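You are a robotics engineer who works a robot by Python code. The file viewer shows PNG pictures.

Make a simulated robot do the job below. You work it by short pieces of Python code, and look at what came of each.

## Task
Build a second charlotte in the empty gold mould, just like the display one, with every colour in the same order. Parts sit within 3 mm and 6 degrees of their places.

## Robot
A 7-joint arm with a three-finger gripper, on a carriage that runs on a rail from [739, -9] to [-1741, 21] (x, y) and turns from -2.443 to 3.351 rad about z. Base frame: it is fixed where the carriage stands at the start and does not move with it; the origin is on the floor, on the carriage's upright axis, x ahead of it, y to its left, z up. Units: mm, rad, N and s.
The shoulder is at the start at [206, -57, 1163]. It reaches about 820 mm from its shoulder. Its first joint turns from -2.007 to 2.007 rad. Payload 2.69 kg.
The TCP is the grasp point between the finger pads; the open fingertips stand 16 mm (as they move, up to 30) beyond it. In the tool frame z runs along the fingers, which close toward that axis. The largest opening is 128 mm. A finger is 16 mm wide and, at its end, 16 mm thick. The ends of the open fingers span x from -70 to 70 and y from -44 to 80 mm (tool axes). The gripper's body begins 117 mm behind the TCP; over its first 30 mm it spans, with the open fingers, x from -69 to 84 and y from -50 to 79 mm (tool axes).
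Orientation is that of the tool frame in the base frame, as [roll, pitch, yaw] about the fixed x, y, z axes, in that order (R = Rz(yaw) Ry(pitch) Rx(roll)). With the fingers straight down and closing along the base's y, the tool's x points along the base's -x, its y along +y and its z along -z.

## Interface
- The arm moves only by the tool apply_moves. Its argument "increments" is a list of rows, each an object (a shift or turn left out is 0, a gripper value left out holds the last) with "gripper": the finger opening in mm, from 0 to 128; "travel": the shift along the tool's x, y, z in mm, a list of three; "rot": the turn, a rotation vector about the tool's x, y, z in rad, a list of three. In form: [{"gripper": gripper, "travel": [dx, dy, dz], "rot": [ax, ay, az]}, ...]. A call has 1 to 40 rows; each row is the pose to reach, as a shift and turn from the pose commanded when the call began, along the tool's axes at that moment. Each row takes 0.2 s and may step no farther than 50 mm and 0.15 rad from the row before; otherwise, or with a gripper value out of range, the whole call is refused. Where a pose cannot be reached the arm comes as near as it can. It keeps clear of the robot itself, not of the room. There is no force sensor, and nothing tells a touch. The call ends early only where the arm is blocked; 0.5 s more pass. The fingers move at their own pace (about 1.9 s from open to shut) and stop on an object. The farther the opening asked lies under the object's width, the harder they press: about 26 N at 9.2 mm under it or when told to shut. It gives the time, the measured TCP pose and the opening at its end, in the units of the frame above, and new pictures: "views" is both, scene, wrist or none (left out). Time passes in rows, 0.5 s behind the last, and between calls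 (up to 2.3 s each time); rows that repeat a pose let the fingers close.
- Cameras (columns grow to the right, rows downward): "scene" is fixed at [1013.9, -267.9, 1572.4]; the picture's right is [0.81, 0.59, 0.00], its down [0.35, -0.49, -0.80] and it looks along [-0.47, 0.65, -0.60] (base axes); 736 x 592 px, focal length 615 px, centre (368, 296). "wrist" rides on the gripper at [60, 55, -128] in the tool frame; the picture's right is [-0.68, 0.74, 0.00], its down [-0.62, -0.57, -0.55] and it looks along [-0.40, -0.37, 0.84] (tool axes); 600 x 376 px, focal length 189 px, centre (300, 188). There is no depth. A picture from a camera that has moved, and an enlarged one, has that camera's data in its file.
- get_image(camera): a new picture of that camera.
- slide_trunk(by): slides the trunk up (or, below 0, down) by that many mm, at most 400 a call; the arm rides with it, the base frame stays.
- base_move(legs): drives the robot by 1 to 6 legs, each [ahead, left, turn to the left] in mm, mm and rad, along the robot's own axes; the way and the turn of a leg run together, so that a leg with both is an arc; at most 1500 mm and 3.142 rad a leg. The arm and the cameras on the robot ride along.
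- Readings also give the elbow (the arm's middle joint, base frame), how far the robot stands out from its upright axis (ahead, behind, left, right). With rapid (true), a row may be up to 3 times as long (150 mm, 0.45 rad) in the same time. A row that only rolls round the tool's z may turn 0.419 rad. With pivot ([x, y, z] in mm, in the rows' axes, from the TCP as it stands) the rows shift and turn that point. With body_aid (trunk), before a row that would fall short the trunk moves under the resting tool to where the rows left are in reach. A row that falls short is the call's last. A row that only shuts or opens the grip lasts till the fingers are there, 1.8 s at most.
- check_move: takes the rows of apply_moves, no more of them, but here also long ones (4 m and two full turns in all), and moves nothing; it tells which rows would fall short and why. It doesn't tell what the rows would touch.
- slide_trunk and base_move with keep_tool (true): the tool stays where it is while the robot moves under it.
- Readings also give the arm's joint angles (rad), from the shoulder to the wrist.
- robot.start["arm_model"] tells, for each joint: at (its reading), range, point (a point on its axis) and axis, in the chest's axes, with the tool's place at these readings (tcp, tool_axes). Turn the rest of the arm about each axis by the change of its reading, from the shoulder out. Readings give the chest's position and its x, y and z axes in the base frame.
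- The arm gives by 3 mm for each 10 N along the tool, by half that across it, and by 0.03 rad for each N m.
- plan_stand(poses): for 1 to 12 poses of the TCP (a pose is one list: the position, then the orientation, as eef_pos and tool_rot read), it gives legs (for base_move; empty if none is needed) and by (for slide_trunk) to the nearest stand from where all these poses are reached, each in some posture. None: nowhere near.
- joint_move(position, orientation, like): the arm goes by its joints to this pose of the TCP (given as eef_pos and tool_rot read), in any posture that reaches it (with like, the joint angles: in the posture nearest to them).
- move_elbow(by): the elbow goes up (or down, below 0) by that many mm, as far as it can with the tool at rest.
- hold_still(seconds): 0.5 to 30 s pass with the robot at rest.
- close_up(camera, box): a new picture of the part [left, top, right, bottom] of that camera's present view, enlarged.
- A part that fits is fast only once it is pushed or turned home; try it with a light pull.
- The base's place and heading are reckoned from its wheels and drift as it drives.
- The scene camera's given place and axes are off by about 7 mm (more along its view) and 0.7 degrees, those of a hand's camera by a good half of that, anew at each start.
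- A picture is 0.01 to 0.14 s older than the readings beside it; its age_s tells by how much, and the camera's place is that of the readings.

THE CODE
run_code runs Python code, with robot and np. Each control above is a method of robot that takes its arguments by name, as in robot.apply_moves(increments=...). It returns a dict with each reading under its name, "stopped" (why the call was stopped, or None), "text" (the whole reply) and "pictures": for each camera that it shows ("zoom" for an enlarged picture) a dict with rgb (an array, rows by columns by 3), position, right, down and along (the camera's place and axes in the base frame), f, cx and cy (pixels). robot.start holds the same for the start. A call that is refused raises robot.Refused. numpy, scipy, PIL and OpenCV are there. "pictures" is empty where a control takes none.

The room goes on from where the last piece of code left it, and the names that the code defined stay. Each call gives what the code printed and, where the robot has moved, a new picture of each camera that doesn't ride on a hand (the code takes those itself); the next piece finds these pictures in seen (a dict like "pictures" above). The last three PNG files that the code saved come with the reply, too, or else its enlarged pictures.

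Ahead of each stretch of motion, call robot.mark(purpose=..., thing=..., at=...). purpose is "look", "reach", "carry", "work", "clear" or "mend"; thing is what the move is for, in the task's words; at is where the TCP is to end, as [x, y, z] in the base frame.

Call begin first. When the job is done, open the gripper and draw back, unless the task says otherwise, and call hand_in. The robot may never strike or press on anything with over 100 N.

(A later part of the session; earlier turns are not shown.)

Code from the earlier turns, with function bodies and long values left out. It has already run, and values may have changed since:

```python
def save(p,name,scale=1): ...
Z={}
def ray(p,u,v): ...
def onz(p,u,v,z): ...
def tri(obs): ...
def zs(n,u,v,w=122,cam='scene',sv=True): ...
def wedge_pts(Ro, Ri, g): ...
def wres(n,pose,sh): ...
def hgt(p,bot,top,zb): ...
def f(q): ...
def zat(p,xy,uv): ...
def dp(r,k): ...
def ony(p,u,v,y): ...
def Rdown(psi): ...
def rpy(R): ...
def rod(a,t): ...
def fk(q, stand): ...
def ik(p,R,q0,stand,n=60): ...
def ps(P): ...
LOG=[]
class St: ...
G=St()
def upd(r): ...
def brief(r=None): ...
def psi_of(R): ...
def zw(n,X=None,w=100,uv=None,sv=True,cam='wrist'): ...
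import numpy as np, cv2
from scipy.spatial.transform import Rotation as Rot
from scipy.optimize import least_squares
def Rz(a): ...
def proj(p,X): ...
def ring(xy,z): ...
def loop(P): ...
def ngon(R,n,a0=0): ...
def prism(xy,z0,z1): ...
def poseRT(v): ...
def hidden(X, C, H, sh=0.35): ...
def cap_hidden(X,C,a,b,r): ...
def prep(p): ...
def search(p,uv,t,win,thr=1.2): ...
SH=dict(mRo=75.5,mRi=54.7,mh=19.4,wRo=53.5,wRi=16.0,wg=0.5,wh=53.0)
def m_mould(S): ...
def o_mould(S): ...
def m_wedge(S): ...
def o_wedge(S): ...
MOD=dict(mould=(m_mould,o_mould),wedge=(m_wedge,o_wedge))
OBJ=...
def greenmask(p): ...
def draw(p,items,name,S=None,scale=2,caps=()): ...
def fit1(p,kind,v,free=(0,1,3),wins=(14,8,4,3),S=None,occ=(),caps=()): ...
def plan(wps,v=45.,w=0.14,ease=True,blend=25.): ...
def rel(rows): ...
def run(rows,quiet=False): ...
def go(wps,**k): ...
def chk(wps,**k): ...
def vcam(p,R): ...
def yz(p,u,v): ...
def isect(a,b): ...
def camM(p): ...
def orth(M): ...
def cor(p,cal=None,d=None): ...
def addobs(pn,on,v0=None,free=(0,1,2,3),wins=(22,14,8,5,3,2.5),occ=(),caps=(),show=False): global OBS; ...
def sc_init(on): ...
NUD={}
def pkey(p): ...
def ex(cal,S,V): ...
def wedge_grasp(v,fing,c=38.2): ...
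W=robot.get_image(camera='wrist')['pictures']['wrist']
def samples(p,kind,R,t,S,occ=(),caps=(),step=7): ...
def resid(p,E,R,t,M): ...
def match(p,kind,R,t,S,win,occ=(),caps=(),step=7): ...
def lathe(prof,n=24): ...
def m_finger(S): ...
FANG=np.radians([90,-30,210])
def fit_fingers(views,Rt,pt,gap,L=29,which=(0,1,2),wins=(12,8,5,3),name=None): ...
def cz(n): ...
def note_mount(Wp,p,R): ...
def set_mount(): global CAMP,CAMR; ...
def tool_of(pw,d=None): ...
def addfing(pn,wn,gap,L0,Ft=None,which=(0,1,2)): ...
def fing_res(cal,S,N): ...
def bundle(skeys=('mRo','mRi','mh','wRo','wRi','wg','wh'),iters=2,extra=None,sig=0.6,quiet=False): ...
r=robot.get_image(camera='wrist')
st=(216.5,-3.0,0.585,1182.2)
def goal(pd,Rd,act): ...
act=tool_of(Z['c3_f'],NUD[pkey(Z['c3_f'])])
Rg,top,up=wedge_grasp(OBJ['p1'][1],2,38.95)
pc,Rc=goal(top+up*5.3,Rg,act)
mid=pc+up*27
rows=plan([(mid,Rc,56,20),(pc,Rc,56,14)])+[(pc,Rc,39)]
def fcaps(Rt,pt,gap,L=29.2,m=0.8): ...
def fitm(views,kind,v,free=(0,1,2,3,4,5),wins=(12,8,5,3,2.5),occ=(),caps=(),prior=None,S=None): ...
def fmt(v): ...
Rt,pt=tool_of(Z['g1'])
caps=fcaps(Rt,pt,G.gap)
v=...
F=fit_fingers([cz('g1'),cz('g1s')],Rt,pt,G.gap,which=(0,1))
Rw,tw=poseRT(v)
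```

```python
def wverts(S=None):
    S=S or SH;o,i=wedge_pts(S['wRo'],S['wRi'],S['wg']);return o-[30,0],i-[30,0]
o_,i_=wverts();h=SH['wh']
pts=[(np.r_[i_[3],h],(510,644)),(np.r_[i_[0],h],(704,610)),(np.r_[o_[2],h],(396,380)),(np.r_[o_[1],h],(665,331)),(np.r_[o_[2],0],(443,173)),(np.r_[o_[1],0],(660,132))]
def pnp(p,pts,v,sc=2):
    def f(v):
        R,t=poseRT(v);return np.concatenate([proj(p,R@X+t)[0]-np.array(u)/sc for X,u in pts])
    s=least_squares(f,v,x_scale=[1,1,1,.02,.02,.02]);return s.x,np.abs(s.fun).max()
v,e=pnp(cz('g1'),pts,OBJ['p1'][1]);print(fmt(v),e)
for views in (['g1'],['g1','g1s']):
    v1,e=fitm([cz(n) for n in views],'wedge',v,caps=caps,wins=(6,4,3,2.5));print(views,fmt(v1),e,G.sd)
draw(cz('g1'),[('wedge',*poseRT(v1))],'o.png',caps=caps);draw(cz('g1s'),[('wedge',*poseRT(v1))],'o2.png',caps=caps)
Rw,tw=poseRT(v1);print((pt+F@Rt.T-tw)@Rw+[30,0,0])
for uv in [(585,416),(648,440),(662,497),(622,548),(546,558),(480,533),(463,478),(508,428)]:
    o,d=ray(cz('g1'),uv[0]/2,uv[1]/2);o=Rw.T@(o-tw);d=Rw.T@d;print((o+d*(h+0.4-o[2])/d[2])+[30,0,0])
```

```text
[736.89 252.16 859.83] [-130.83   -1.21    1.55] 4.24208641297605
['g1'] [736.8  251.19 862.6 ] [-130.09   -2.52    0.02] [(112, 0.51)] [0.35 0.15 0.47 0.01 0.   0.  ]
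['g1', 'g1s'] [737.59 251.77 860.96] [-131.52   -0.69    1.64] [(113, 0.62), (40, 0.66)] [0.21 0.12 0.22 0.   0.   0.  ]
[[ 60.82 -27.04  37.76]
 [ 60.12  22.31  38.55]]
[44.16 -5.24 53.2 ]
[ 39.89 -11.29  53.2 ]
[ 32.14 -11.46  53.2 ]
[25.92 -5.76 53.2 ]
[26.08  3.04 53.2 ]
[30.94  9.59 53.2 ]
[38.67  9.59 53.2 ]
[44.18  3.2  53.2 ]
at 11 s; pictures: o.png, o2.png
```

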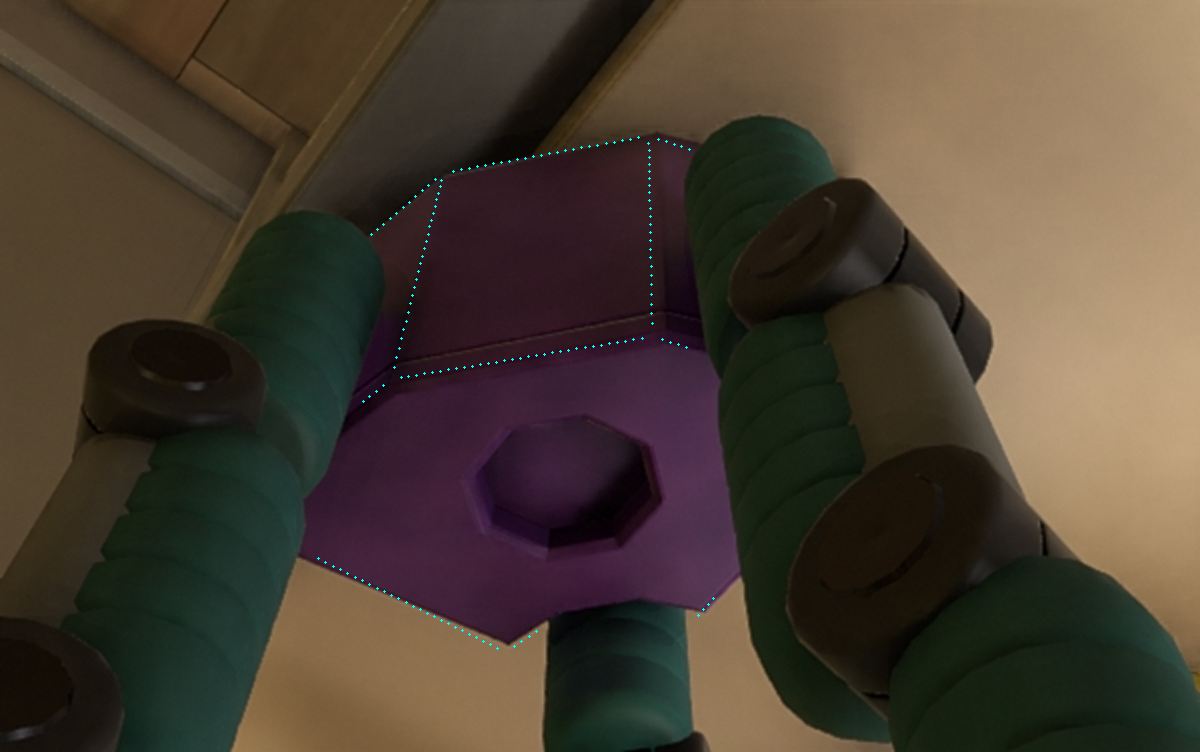

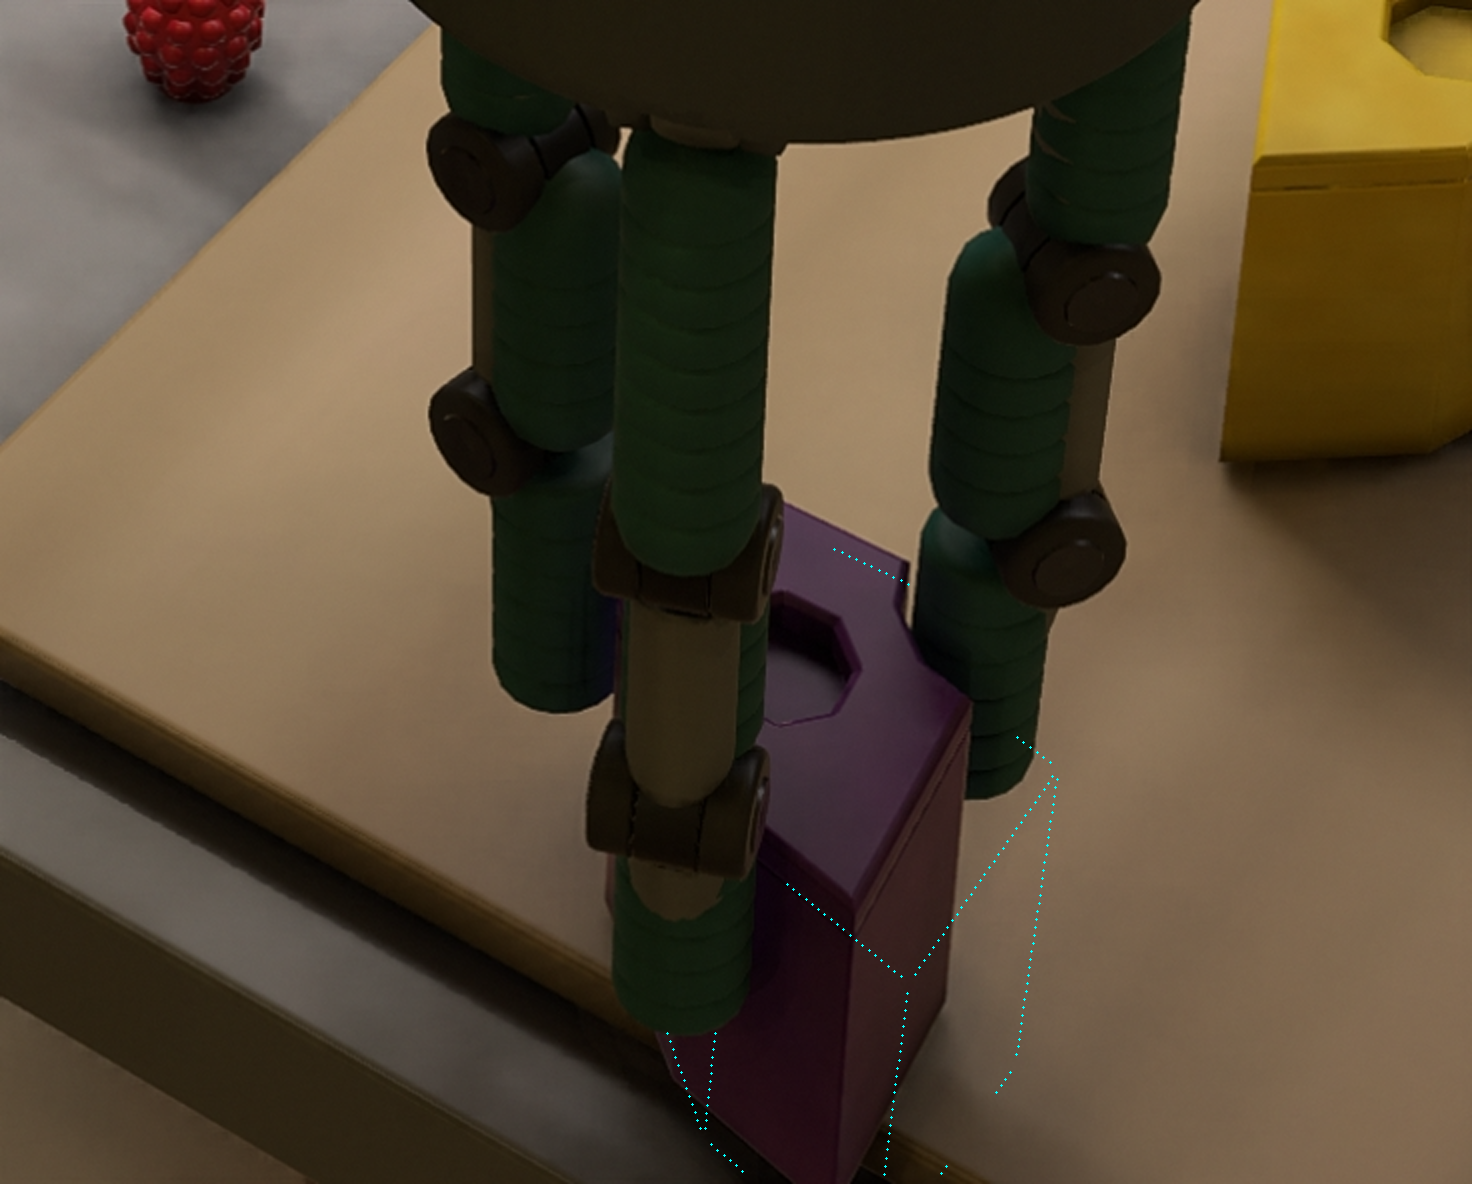

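```python
draw(cz('g1'),[('wedge',*poseRT(OBJ['p1'][1]))],'o.png',caps=caps);draw(cz('c3_p1'),[('wedge',*poseRT(OBJ['p1'][1]))],'o2.png');draw(cz('y1'),[('wedge',*poseRT(OBJ['y1'][1]))],'o3.png')
print(SH,{k:Z['g1'][k] for k in('f','cx','cy')},{k:Z['c3_p1'][k] for k in('f','cx','cy')})
```

```text
{'mRo': np.float64(75.62003586332597), 'mRi': np.float64(54.84876424200817), 'mh': np.float64(20.392476540421896), 'wRo': np.float64(54.02182005176911), 'wRi': np.float64(16.9776882483844), 'wg': np.float64(1.115792235478708), 'wh': np.float64(52.79585406352449), 'fr': np.float64(7.854161019163607), 'ff': 3.0, 'L64': np.float64(29.172008070006832), 'fdr': np.float64(0.29135388615309604), 'L128': np.float64(16.40139744444368)} {'f': 754.9, 'cx': 304.0, 'cy': 235.2} {'f': 754.9, 'cx': 302.4, 'cy': 325.2}
at 11 s; pictures: o.png, o2.png, o3.png
```

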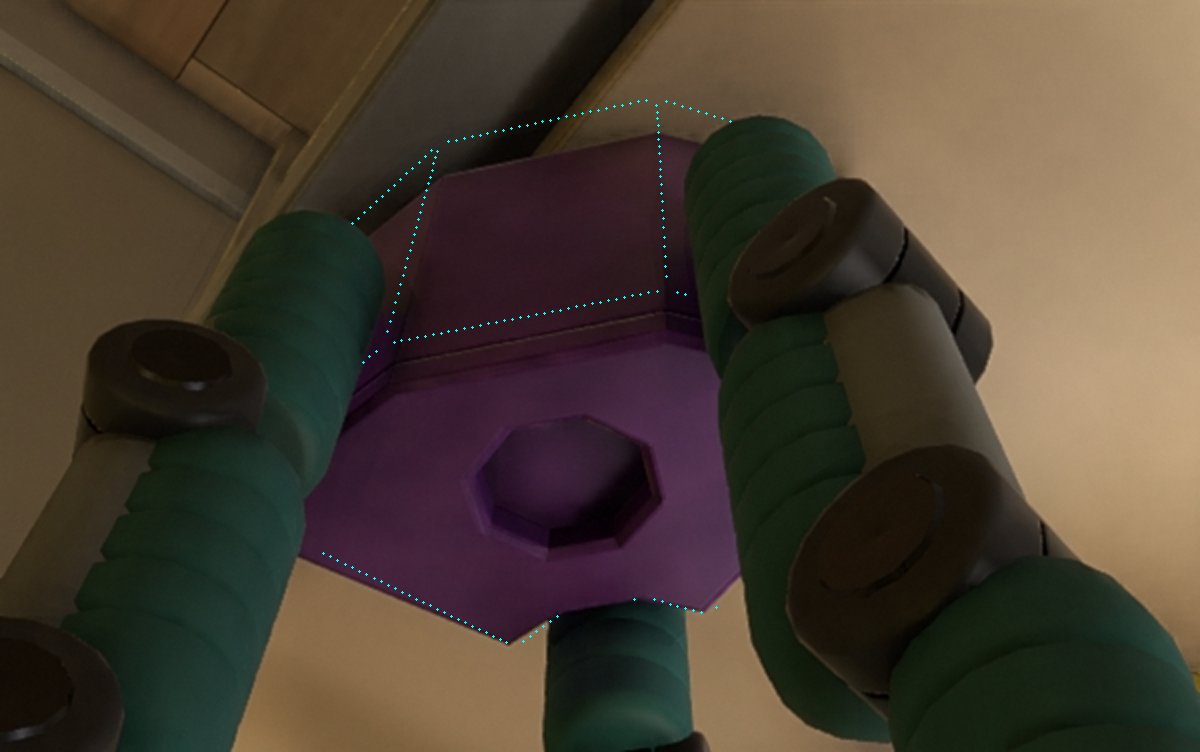

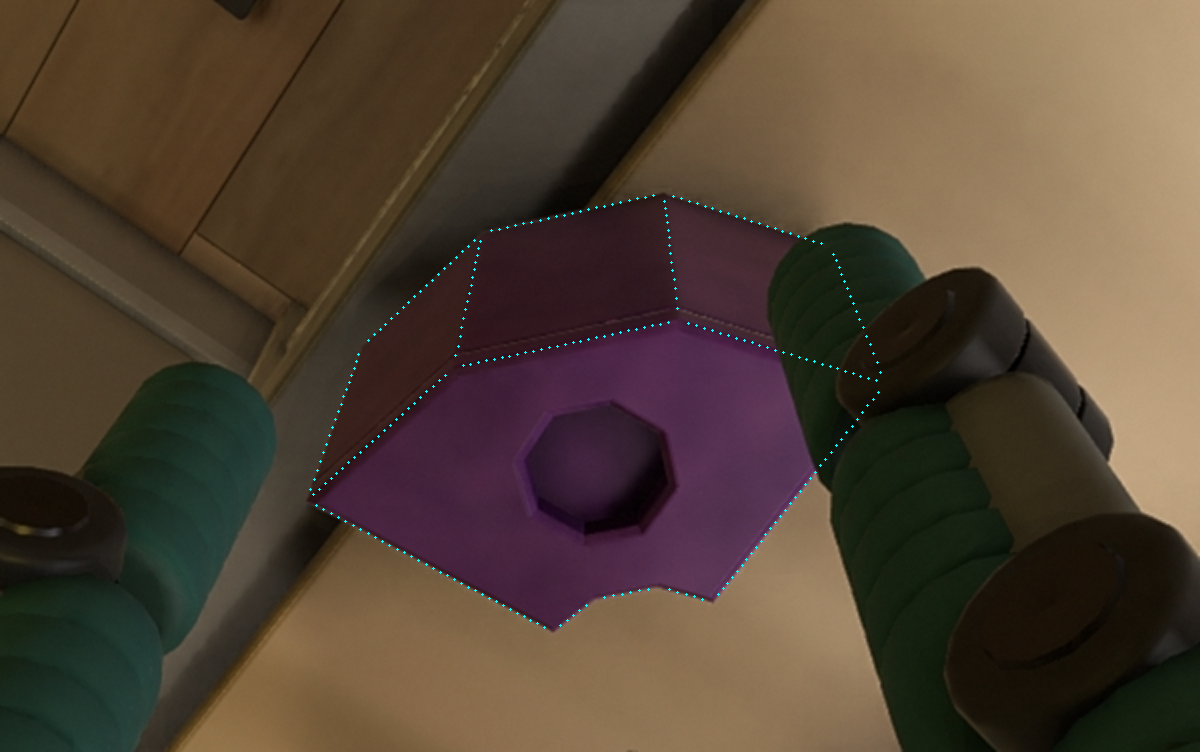

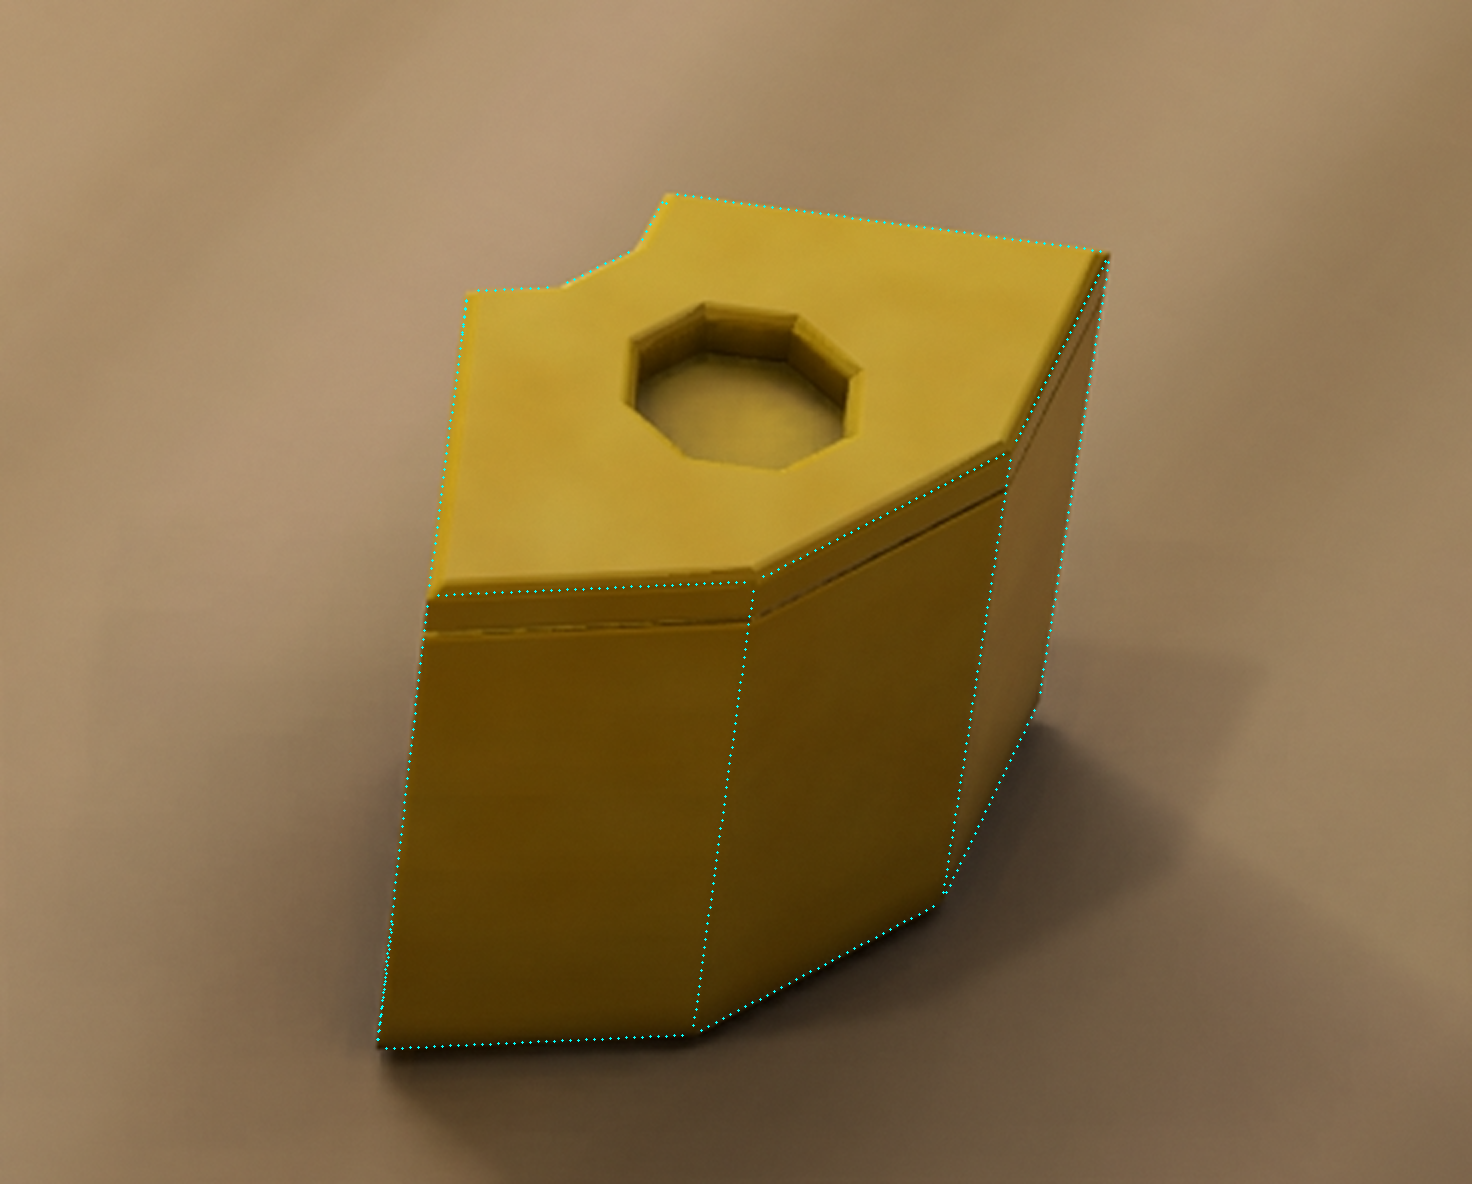

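```python
SH.update(sx=1.0,sy=1.0,sz=1.0)
_mw=m_wedge;_ow=o_wedge
def m_wedge_s(S): return _mw(S)*[S['sx'],S['sy'],S['sz']]
def o_wedge_s(S): return [H/[S['sx'],S['sy'],S['sz'],1] for H in _ow(S)]
MOD['wedges']=(m_wedge_s,o_wedge_s)
def fitms(views,kind,v,S,skeys,free=(0,1,2,3,4,5),wins=(12,8,5,3,2.5),occ=(),caps=(),prior=None,sprior=None):
    S=dict(S);v=np.array(v,float);free=list(free);v0=v.copy();nf=len(free);s0=np.array([S[k] for k in skeys])
    for w in wins:
        Ms=[match(p,kind,*poseRT(v),S,w,occ,caps,step=5) for p in views]
        def f(x):
            u=v.copy();u[free]=x[:nf];E=MOD[kind][0](dict(S,**dict(zip(skeys,x[nf:]))));r=[resid(p,E,*poseRT(u),M) for p,M in zip(views,Ms)]
            fs=max(0.7,w/5);r=np.concatenate(r)/fs;r=np.sign(r)*np.sqrt(np.log1p(r*r))*0.5
            if prior is not None: r=np.r_[r,((u-v0)/prior)[free]]
            if sprior is not None: r=np.r_[r,(x[nf:]-s0)/sprior]
            return r
        s=least_squares(f,np.r_[v[free],[S[k] for k in skeys]],x_scale=np.r_[np.array([1,1,1,.02,.02,.02])[free],[0.03 if abs(S[k])<1.5 else 1 for k in skeys]]);v[free]=s.x[:nf];S.update(zip(skeys,s.x[nf:]))
    E=MOD[kind][0](S);rs=[resid(p,E,*poseRT(v),M) for p,M in zip(views,Ms)]
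    G.sd=np.sqrt(np.diag(np.linalg.pinv(s.jac.T@s.jac)))
    return v,S,[(len(r),round(float(np.median(np.abs(r))),2) if len(r) else None) for r in rs]
v=OBJ['p1'][1].copy();v[:2]-=1.5*np.array([np.cos(v[3]),np.sin(v[3])])
v1,S1,e=fitms([cz('g1'),cz('g1s')],'wedges',v,dict(SH,sx=0.9),('sx','sy','sz'),caps=caps,wins=(8,5,3,2.5));print(fmt(v1),[round(S1[k],3) for k in('sx','sy','sz')],e)
draw(cz('g1'),[('wedges',*poseRT(v1))],'o.png',S=S1,caps=caps);draw(cz('g1s'),[('wedges',*poseRT(v1))],'o2.png',S=S1,caps=caps)
```

```text
[731.81 248.06 870.84] [-130.37   -0.04    0.13] [np.float64(0.859), np.float64(1.001), np.float64(1.006)] [(127, 0.44), (123, 0.19)]
at 11 s; pictures: o.png, o2.png
```

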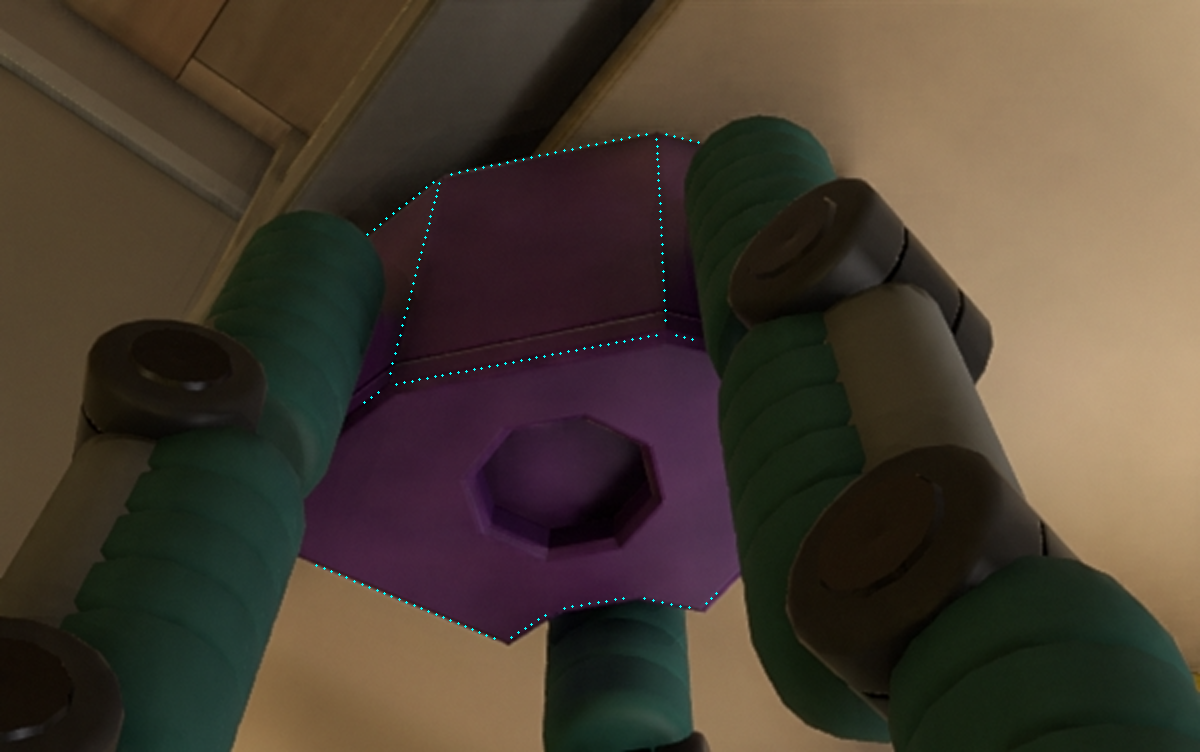

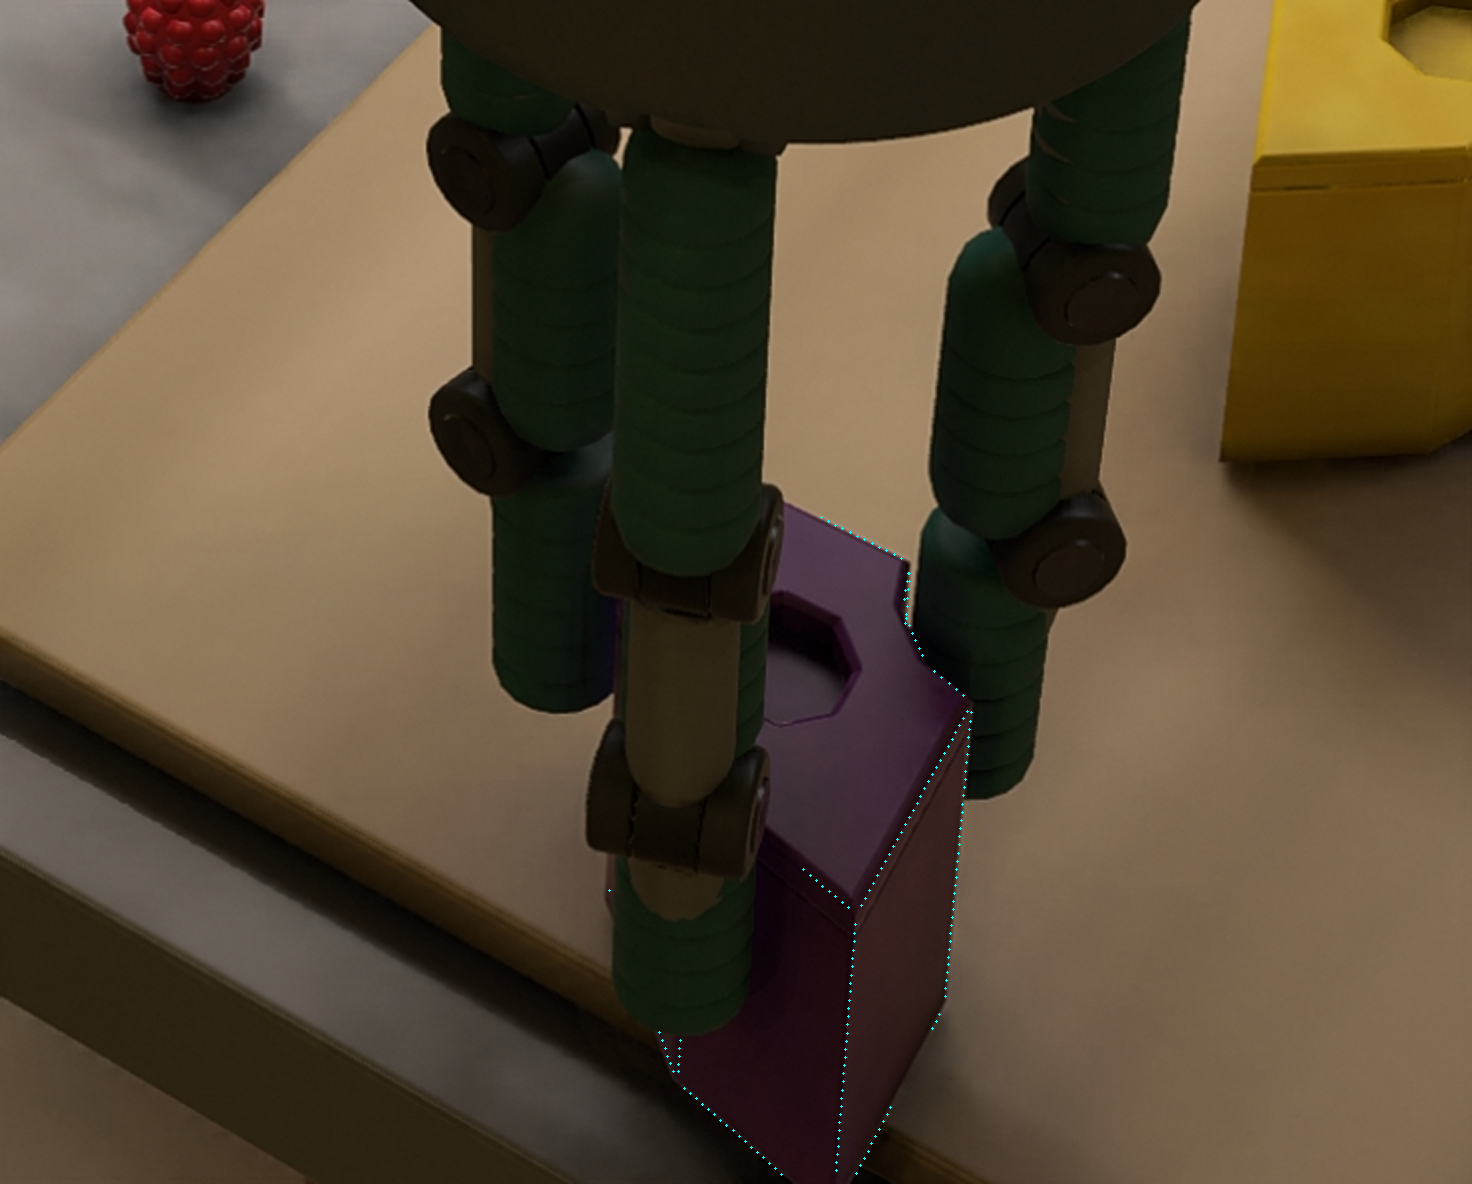

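```python
C0=34.0
def rigid(v,S):
    R,t=poseRT(v);return R,t-R@np.array([(C0-30)*(1-S['sx']),0,0])
def inhand(Rw,tw,Rt,pt): return Rt.T@Rw,Rt.T@(tw-pt)
def tool_for(Rd,td,H):
    Rt=Rd@H[0].T;return td-Rt@H[1],Rt
def wedge_slot(vm,k,dr=0.,dt=0.,dz=0.):
    R,t=poseRT(vm);R=R@Rz(k*np.pi/2);return R,t+R@np.array([30+dr,dt,dz])
Hh=inhand(*rigid(v1,S1),Rt,pt);print(Hh[1])
pd,Rd=tool_for(*wedge_slot(OBJ['mould'][1],2,dr=0,dz=30),Hh)
pc,Rc=goal(pd,Rd,(Rt,pt));print(pc,np.degrees(psi_of(Rc)))
robot.mark(purpose='carry',thing='near purple wedge',at=list(pd-[0,0,30]))
p0=G.cp.copy();R0c=G.cR.copy()
wp=[(p0+[0,0,18],R0c,42,15),(p0+[-25,8,50],R0c,42,35),(pc+[25,-8,22],Rc,42),(pc,Rc,42,22)]
go(wp)
def snap(n,Xw=None,w=150,Xs=None,ws=122,sv=True):
    zw(n,G.p+G.R@[0,0,25] if Xw is None else Xw,w,sv=sv);note_mount(Z[n],G.p,G.R)
    if ws: zw(n+'s',G.p+G.R@[0,0,35] if Xs is None else Xs,ws,cam='scene',sv=sv)
snap('h1',w=230,Xs=[412,368,905])
```

```text
[-7.47 -4.61 58.95]
[371.3  362.16 961.22] 128.49652828779014
t 14.3 p [369.3 362.9 959.9] err [-2.    0.74 -1.32] rerr(mrad) [-3.2 -0.2 -0.3] gap 42.7 q [ 0.49 -1.65  0.5   2.06 -0.18  0.68  0.91] stop None
at 14 s; pictures: scene, h1.png, h1s.png
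```

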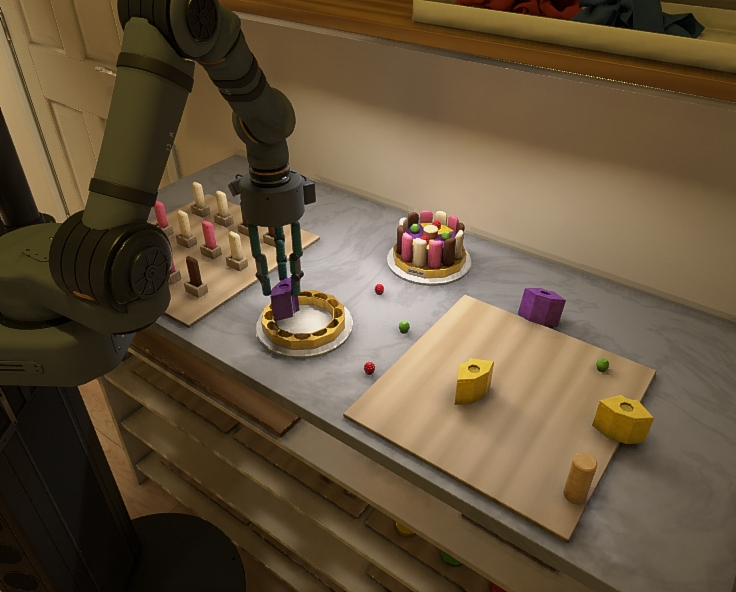

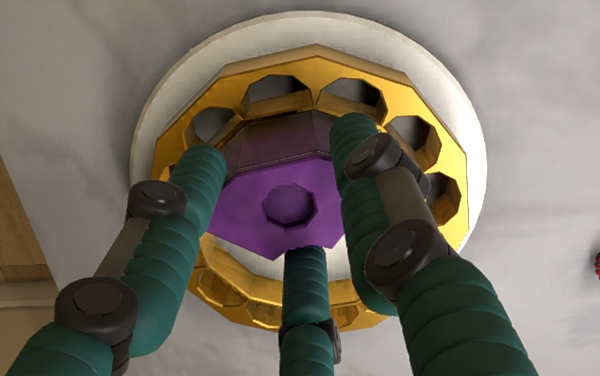

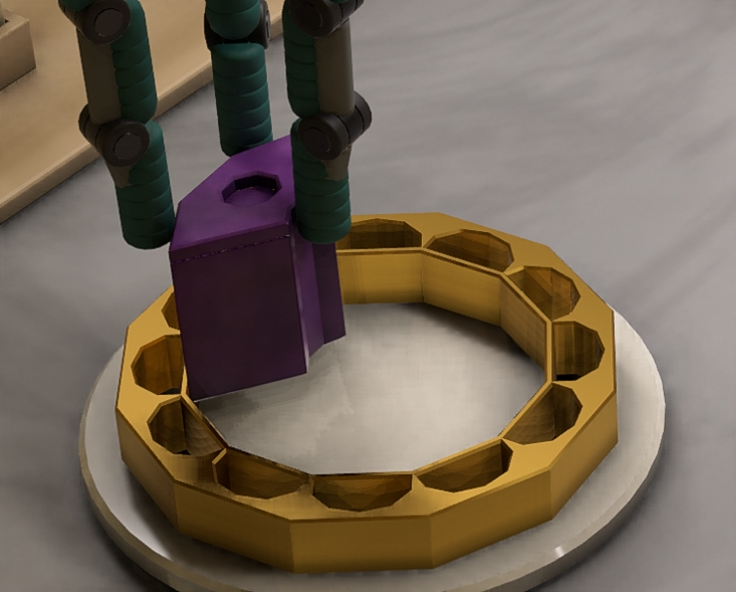

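```python
zw('h1z',G.p+G.R@[0,0,35],130,sv=False);zw('h1s2',[412,368,905],122,cam='scene',sv=False)
Rt,pt=tool_of(Z['h1']);print(pt);caps=fcaps(Rt,pt,G.gap)
def vof(R,t):
    z=R[:,2];ax=np.cross([0,0,1],z);n=np.linalg.norm(ax);rv=ax/n*np.arcsin(min(n,1)) if n>1e-9 else np.zeros(3)
    Y=Rot.from_rotvec(rv).as_matrix().T@R;return np.r_[t,np.arctan2(Y[1,0],Y[0,0]),rv[:2]]
v=vof(Rt@Hh[0],pt+Rt@Hh[1]);v[2]-=12
S=dict(SH,sx=0.92);o_,i_=wverts();o_=o_*[.92,1];i_=i_*[.92,1];h=SH['wh']
pts=[(np.r_[o_[3],0],(194,401)),(np.r_[o_[3],h],(169,253)),(np.r_[i_[3],0],(306,373)),(np.r_[i_[0],0],(345,335))]
vv,e=pnp(cz('h1s'),pts,v,1);print(fmt(vv),e)
def f(x):
    R,t=poseRT(x);r=[proj(cz('h1s'),R@X+t)[0]-u for X,u in pts]
    r+=[proj(cz('h1'),R@X+t)[0]-u for X,u in [(np.r_[i_[3],h],(274,260)),(np.r_[o_[1],0],(312,110)),(np.r_[o_[2],0],(246,125))]]
    return np.concatenate(r)
s=least_squares(f,v,x_scale=[1,1,1,.02,.02,.02]);print(fmt(s.x),s.fun)
v1,S1,e=fitms([cz('h1z'),cz('h1s2')],'wedges',s.x,S,('sx',),caps=caps,wins=(8,5,3,2.5));print(fmt(v1),S1['sx'],e)
draw(cz('h1z'),[('wedges',*poseRT(v1))],'o.png',S=S1,caps=caps);draw(cz('h1s2'),[('wedges',*poseRT(v1)),('mould',*poseRT(OBJ['mould'][1]))],'o2.png',S=S1,caps=caps)
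print('in hand',inhand(*rigid(v1,S1),Rt,pt)[1])
```

```text
[369.16 362.36 960.15]
[364.47 380.04 866.33] [-170.56   -2.03   -5.21] 0.8174873680231372
[381.59 362.04 885.57] [-168.74   -1.9    -4.55] [-2.41  2.8  -1.45 -0.41  1.24 -0.11 -0.82 -0.61  2.37  2.24 -0.01 -1.2   2.1   1.43]
[381.73 362.16 885.45] [-169.77   -2.3    -4.25] 0.9356336687881303 [(121, 0.53), (140, 0.29)]
in hand [-9.79 -7.27 74.78]
at 14 s; pictures: o.png, o2.png
```

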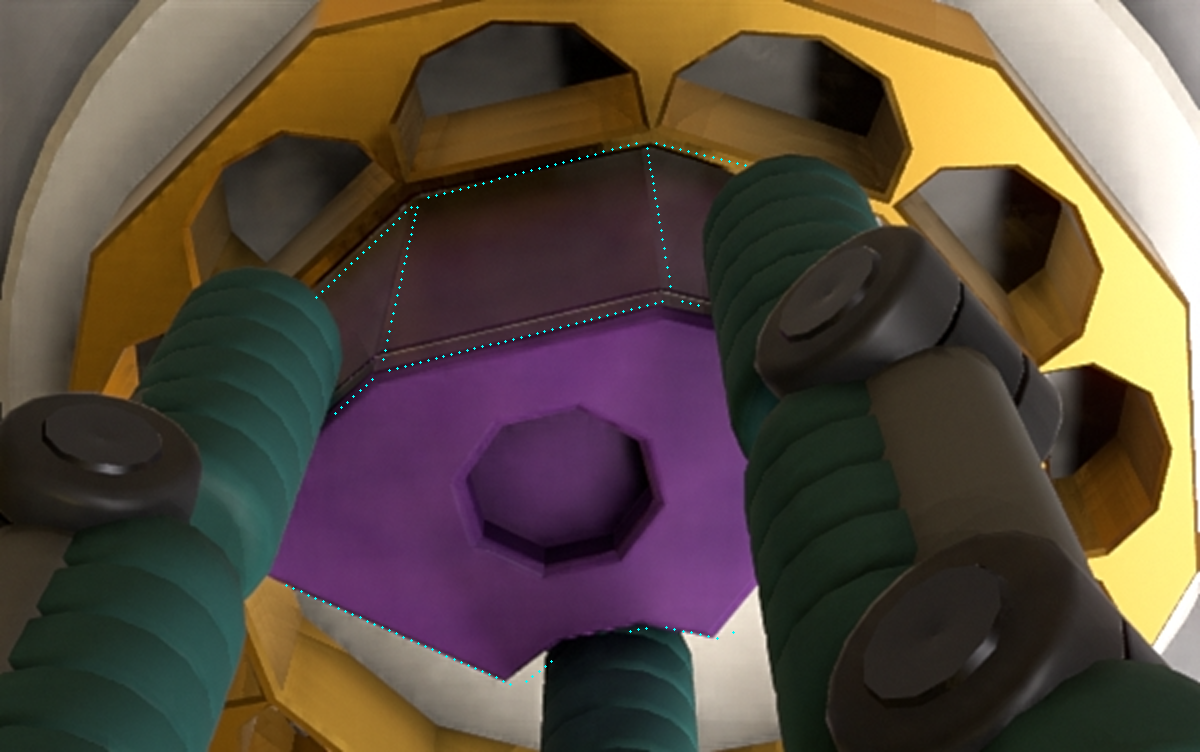

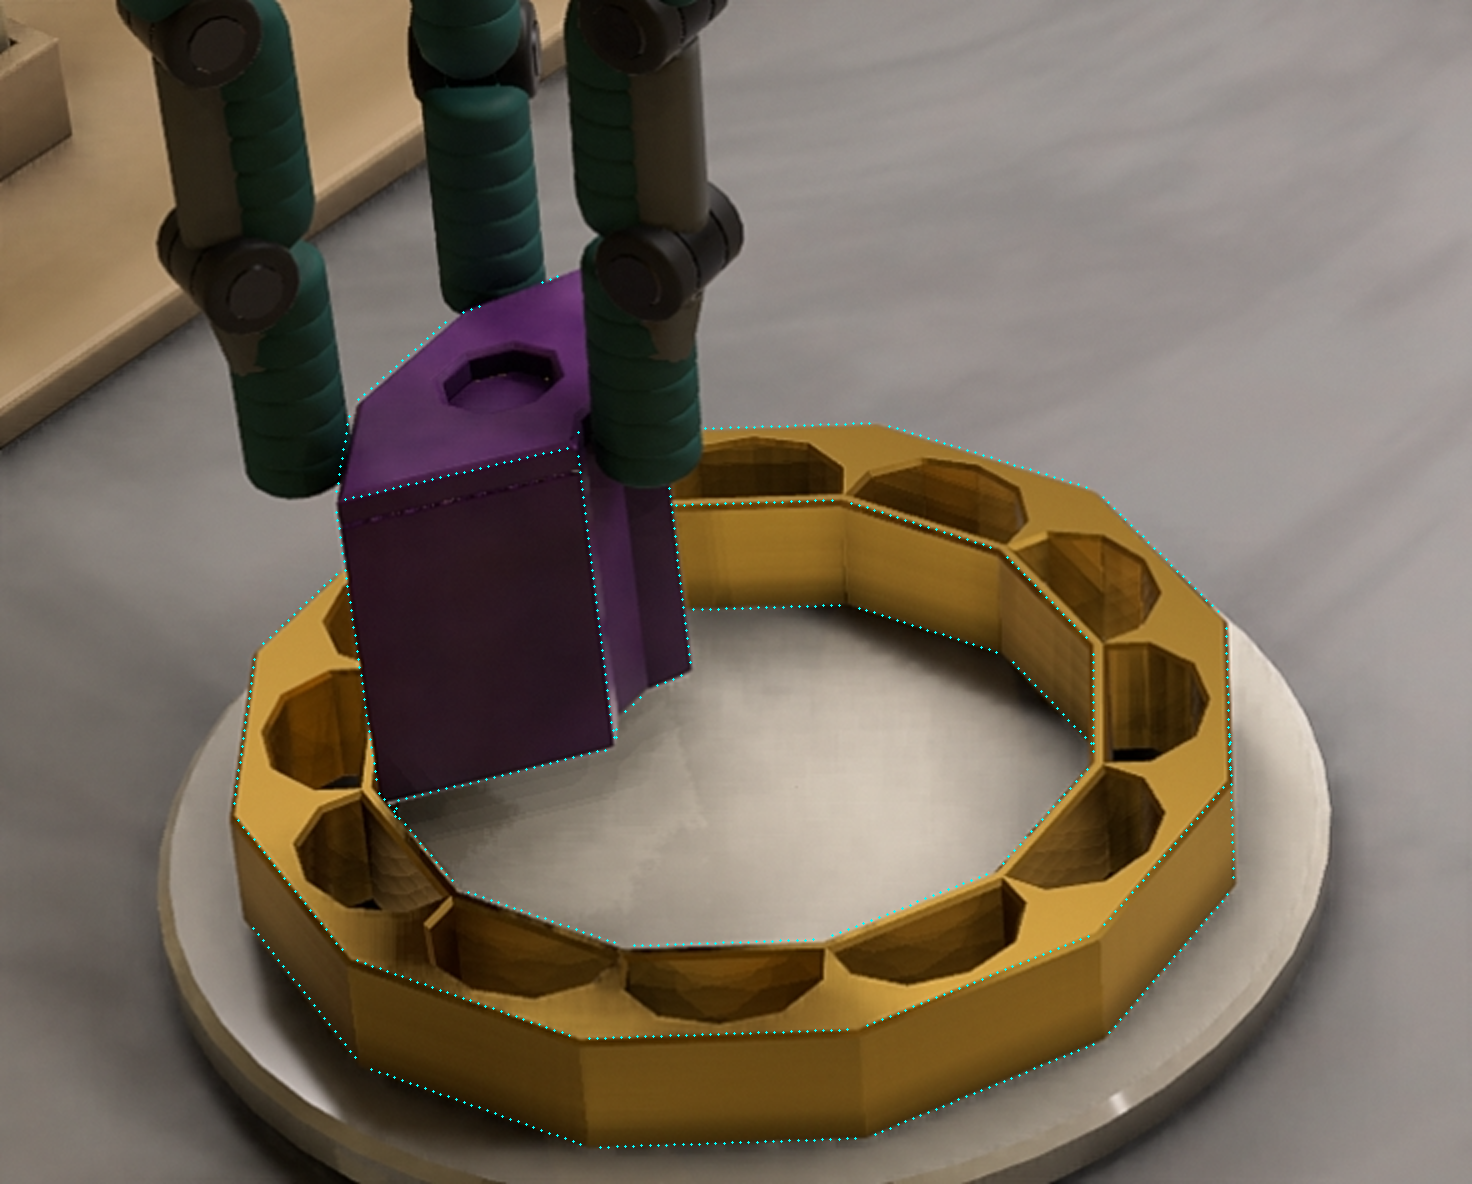

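```python
Hh=inhand(*rigid(v1,S1),Rt,pt)
pd,Rd=tool_for(*wedge_slot(OBJ['mould'][1],2,dr=-0.8,dz=4),Hh)
pc,Rc=goal(pd,Rd,(Rt,pt));print(pc-G.cp)
go([(pc,Rc,None,5)],w=0.03)
snap('h1b',w=230,Xs=[412,368,905],sv=False);zw('h1bz',G.p+G.R@[0,0,35],130,sv=False)
Rt,pt=tool_of(Z['h1b']);print(pt,pd);caps=fcaps(Rt,pt,G.gap)
v=vof(Rt@Hh[0],pt+Rt@Hh[1])
occ=[('mould',*poseRT(OBJ['mould'][1]))]
v1,S1,e=fitms([cz('h1bz'),cz('h1bs')],'wedges',v,S1,('sx',),caps=caps,occ=occ,wins=(14,8,5,3,2.5));print(fmt(v),fmt(v1),S1['sx'],e)
draw(cz('h1bz'),[('wedges',*poseRT(v1))]+occ,'o.png',S=S1,caps=caps);draw(cz('h1bs'),[('wedges',*poseRT(v1))]+occ,'o2.png',S=S1,caps=caps)
print('in hand',inhand(*rigid(v1,S1),Rt,pt)[1],Hh[1])
```

```text
[  6.75  -1.34 -10.86]
t 15.7 p [377.1 362.7 948.2] err [-0.95  1.88 -2.15] rerr(mrad) [1.9 2.4 5.3] gap 42.7 q [ 0.57 -1.64  0.52  2.09 -0.01  0.56  0.75] stop None
[378.35 360.18 949.18] [375.91 361.02 949.28]
[385.45 363.06 873.8 ] [-171.2     0.16    0.17] [385.46 362.48 874.19] [-171.91   -1.23   -0.07] 0.9374002901043705 [(122, 0.35), (125, 0.63)]
in hand [-9.66 -7.83 74.35] [-9.79 -7.27 74.78]
at 16 s; pictures: scene, o.png, o2.png
```

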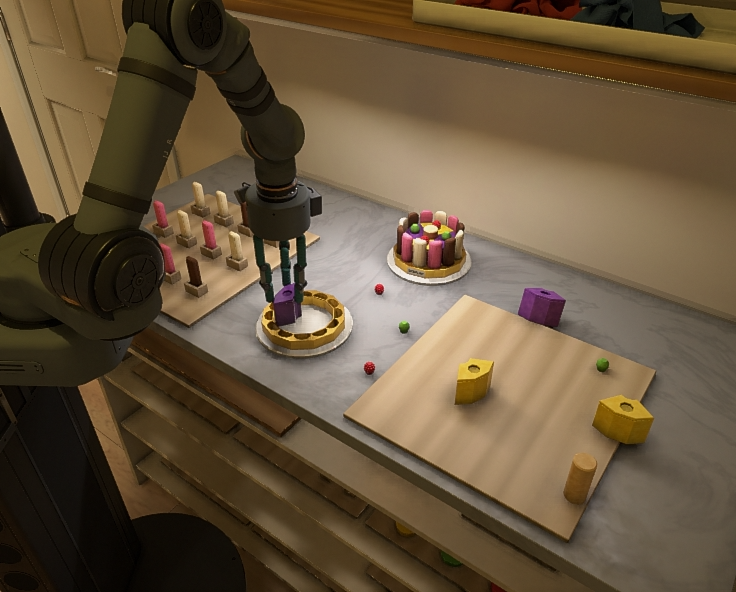

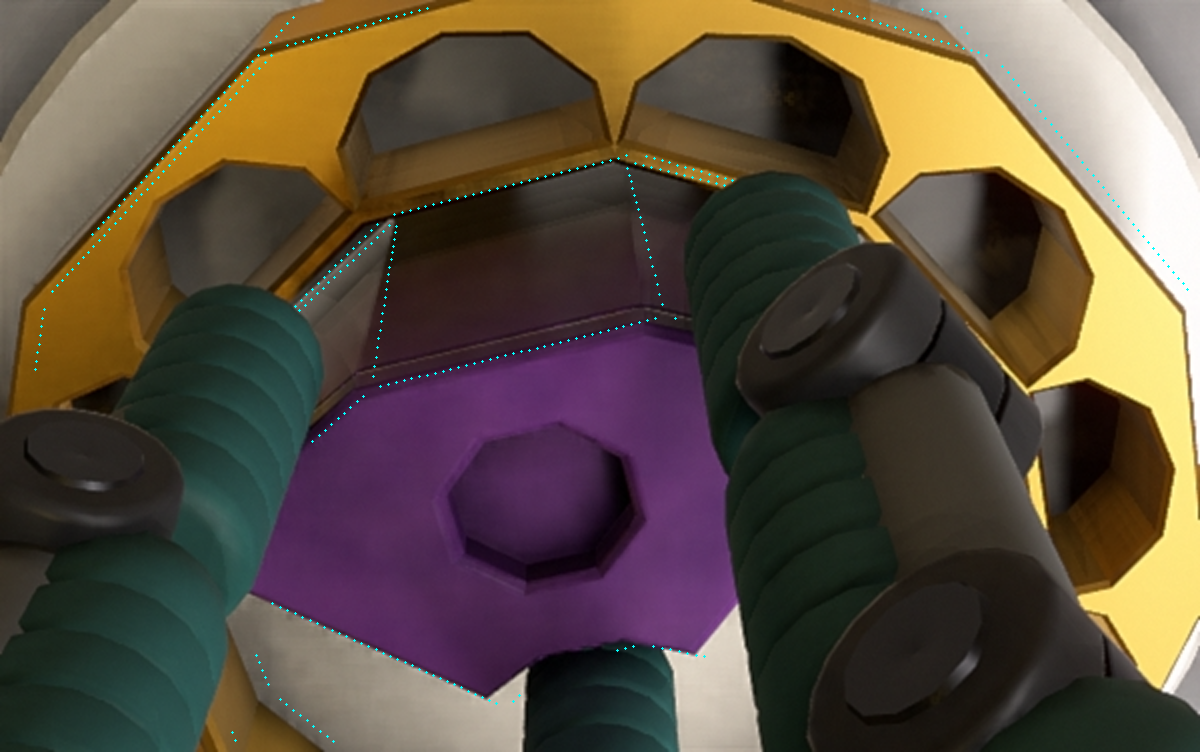

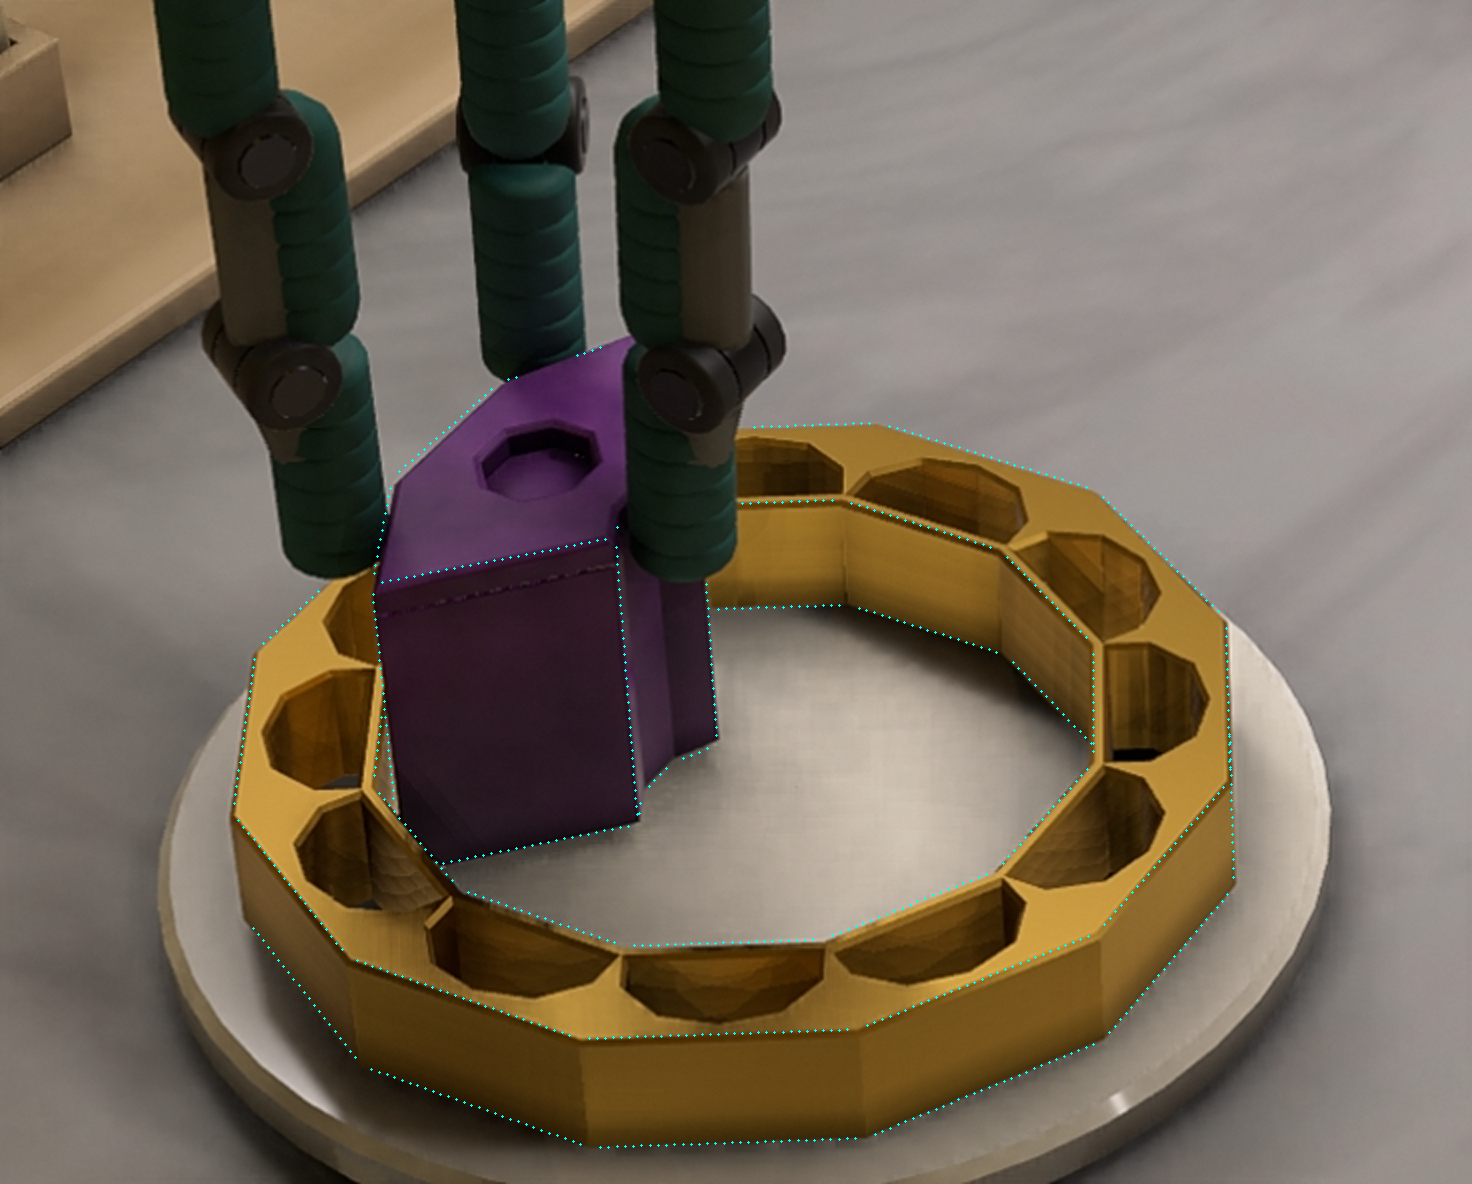

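```python
NP=np.array([.9]*3+[.0015]*3)
def locate(names,objs,occ=(),caps=(),wins=(14,9,5,3,2.5),setit=True):
    """fit the wrist pose nudge from fixed objects"""
    key=pkey(Z[names[0]]);d=NUD.get(key,np.zeros(6)).copy()
    its=[(OBJ[o][0],*poseRT(OBJ[o][1])) for o in objs];Es=[MOD[i[0]][0](SH) for i in its]
    for w in wins:
        Ms=[[match(cor(Z[n],None,d),*it,SH,w,list(occ)+[o for o in its if o is not it],caps,step=6) for it in its] for n in names]
        def f(x):
            r=np.concatenate([resid(cor(Z[n],None,x),E,it[1],it[2],M) for n,Mm in zip(names,Ms) for it,E,M in zip(its,Es,Mm)])/max(.7,w/5)
            return np.r_[np.sign(r)*np.sqrt(np.log1p(r*r))*0.5,x/NP]
        s=least_squares(f,d,x_scale=NP);d=s.x
    r=np.concatenate([resid(cor(Z[n],None,d),E,it[1],it[2],M) for n,Mm in zip(names,Ms) for it,E,M in zip(its,Es,Mm)])
    if setit: NUD[key]=d
    print('locate',names[0],d[:3],1000*d[3:],len(r),np.median(np.abs(r)).round(2))
    return tool_of(Z[names[0]],d)
Rt,pt=locate(['h1b','h1bz'],['mould'],occ=[('wedge',*poseRT(v1))],caps=caps);print(pt)
Rm,tm=poseRT(OBJ['mould'][1])
for k,uvs in [(6,[(346,207),(338,152),(368,73),(443,31),(528,31),(597,78),(611,147)]),(5,[(617,147),(634,76),(704,33),(785,35),(859,79),(889,153),(866,210)])]:
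    for uv in uvs:
        X=onz(cz('h1bz'),uv[0]/2,uv[1]/2,tm[2]+20.4);print(((X-tm)@Rm@Rz(k*np.pi/6))[:2],end=' ')
    print()
draw(cz('h1b'),[('mould',Rm,tm),('wedge',*poseRT(v1))],'o.png',caps=caps)
```

```text
locate h1b [-0.6   2.21  0.02] [0.02 0.49 0.2 ] 348 0.44
[377.69 362.41 949.16]
[55.47 15.64] [61.45 14.62] [68.65  9.  ] [70.85  0.16] [68.67 -8.44] [ 62.2  -14.28] [ 54.71 -14.  ] 
[54.56 14.6 ] [62.27 15.02] [68.51  9.24] [70.64  0.97] [68.48 -8.14] [ 61.93 -14.07] [ 55.31 -13.88]
at 16 s; pictures: o.png
```

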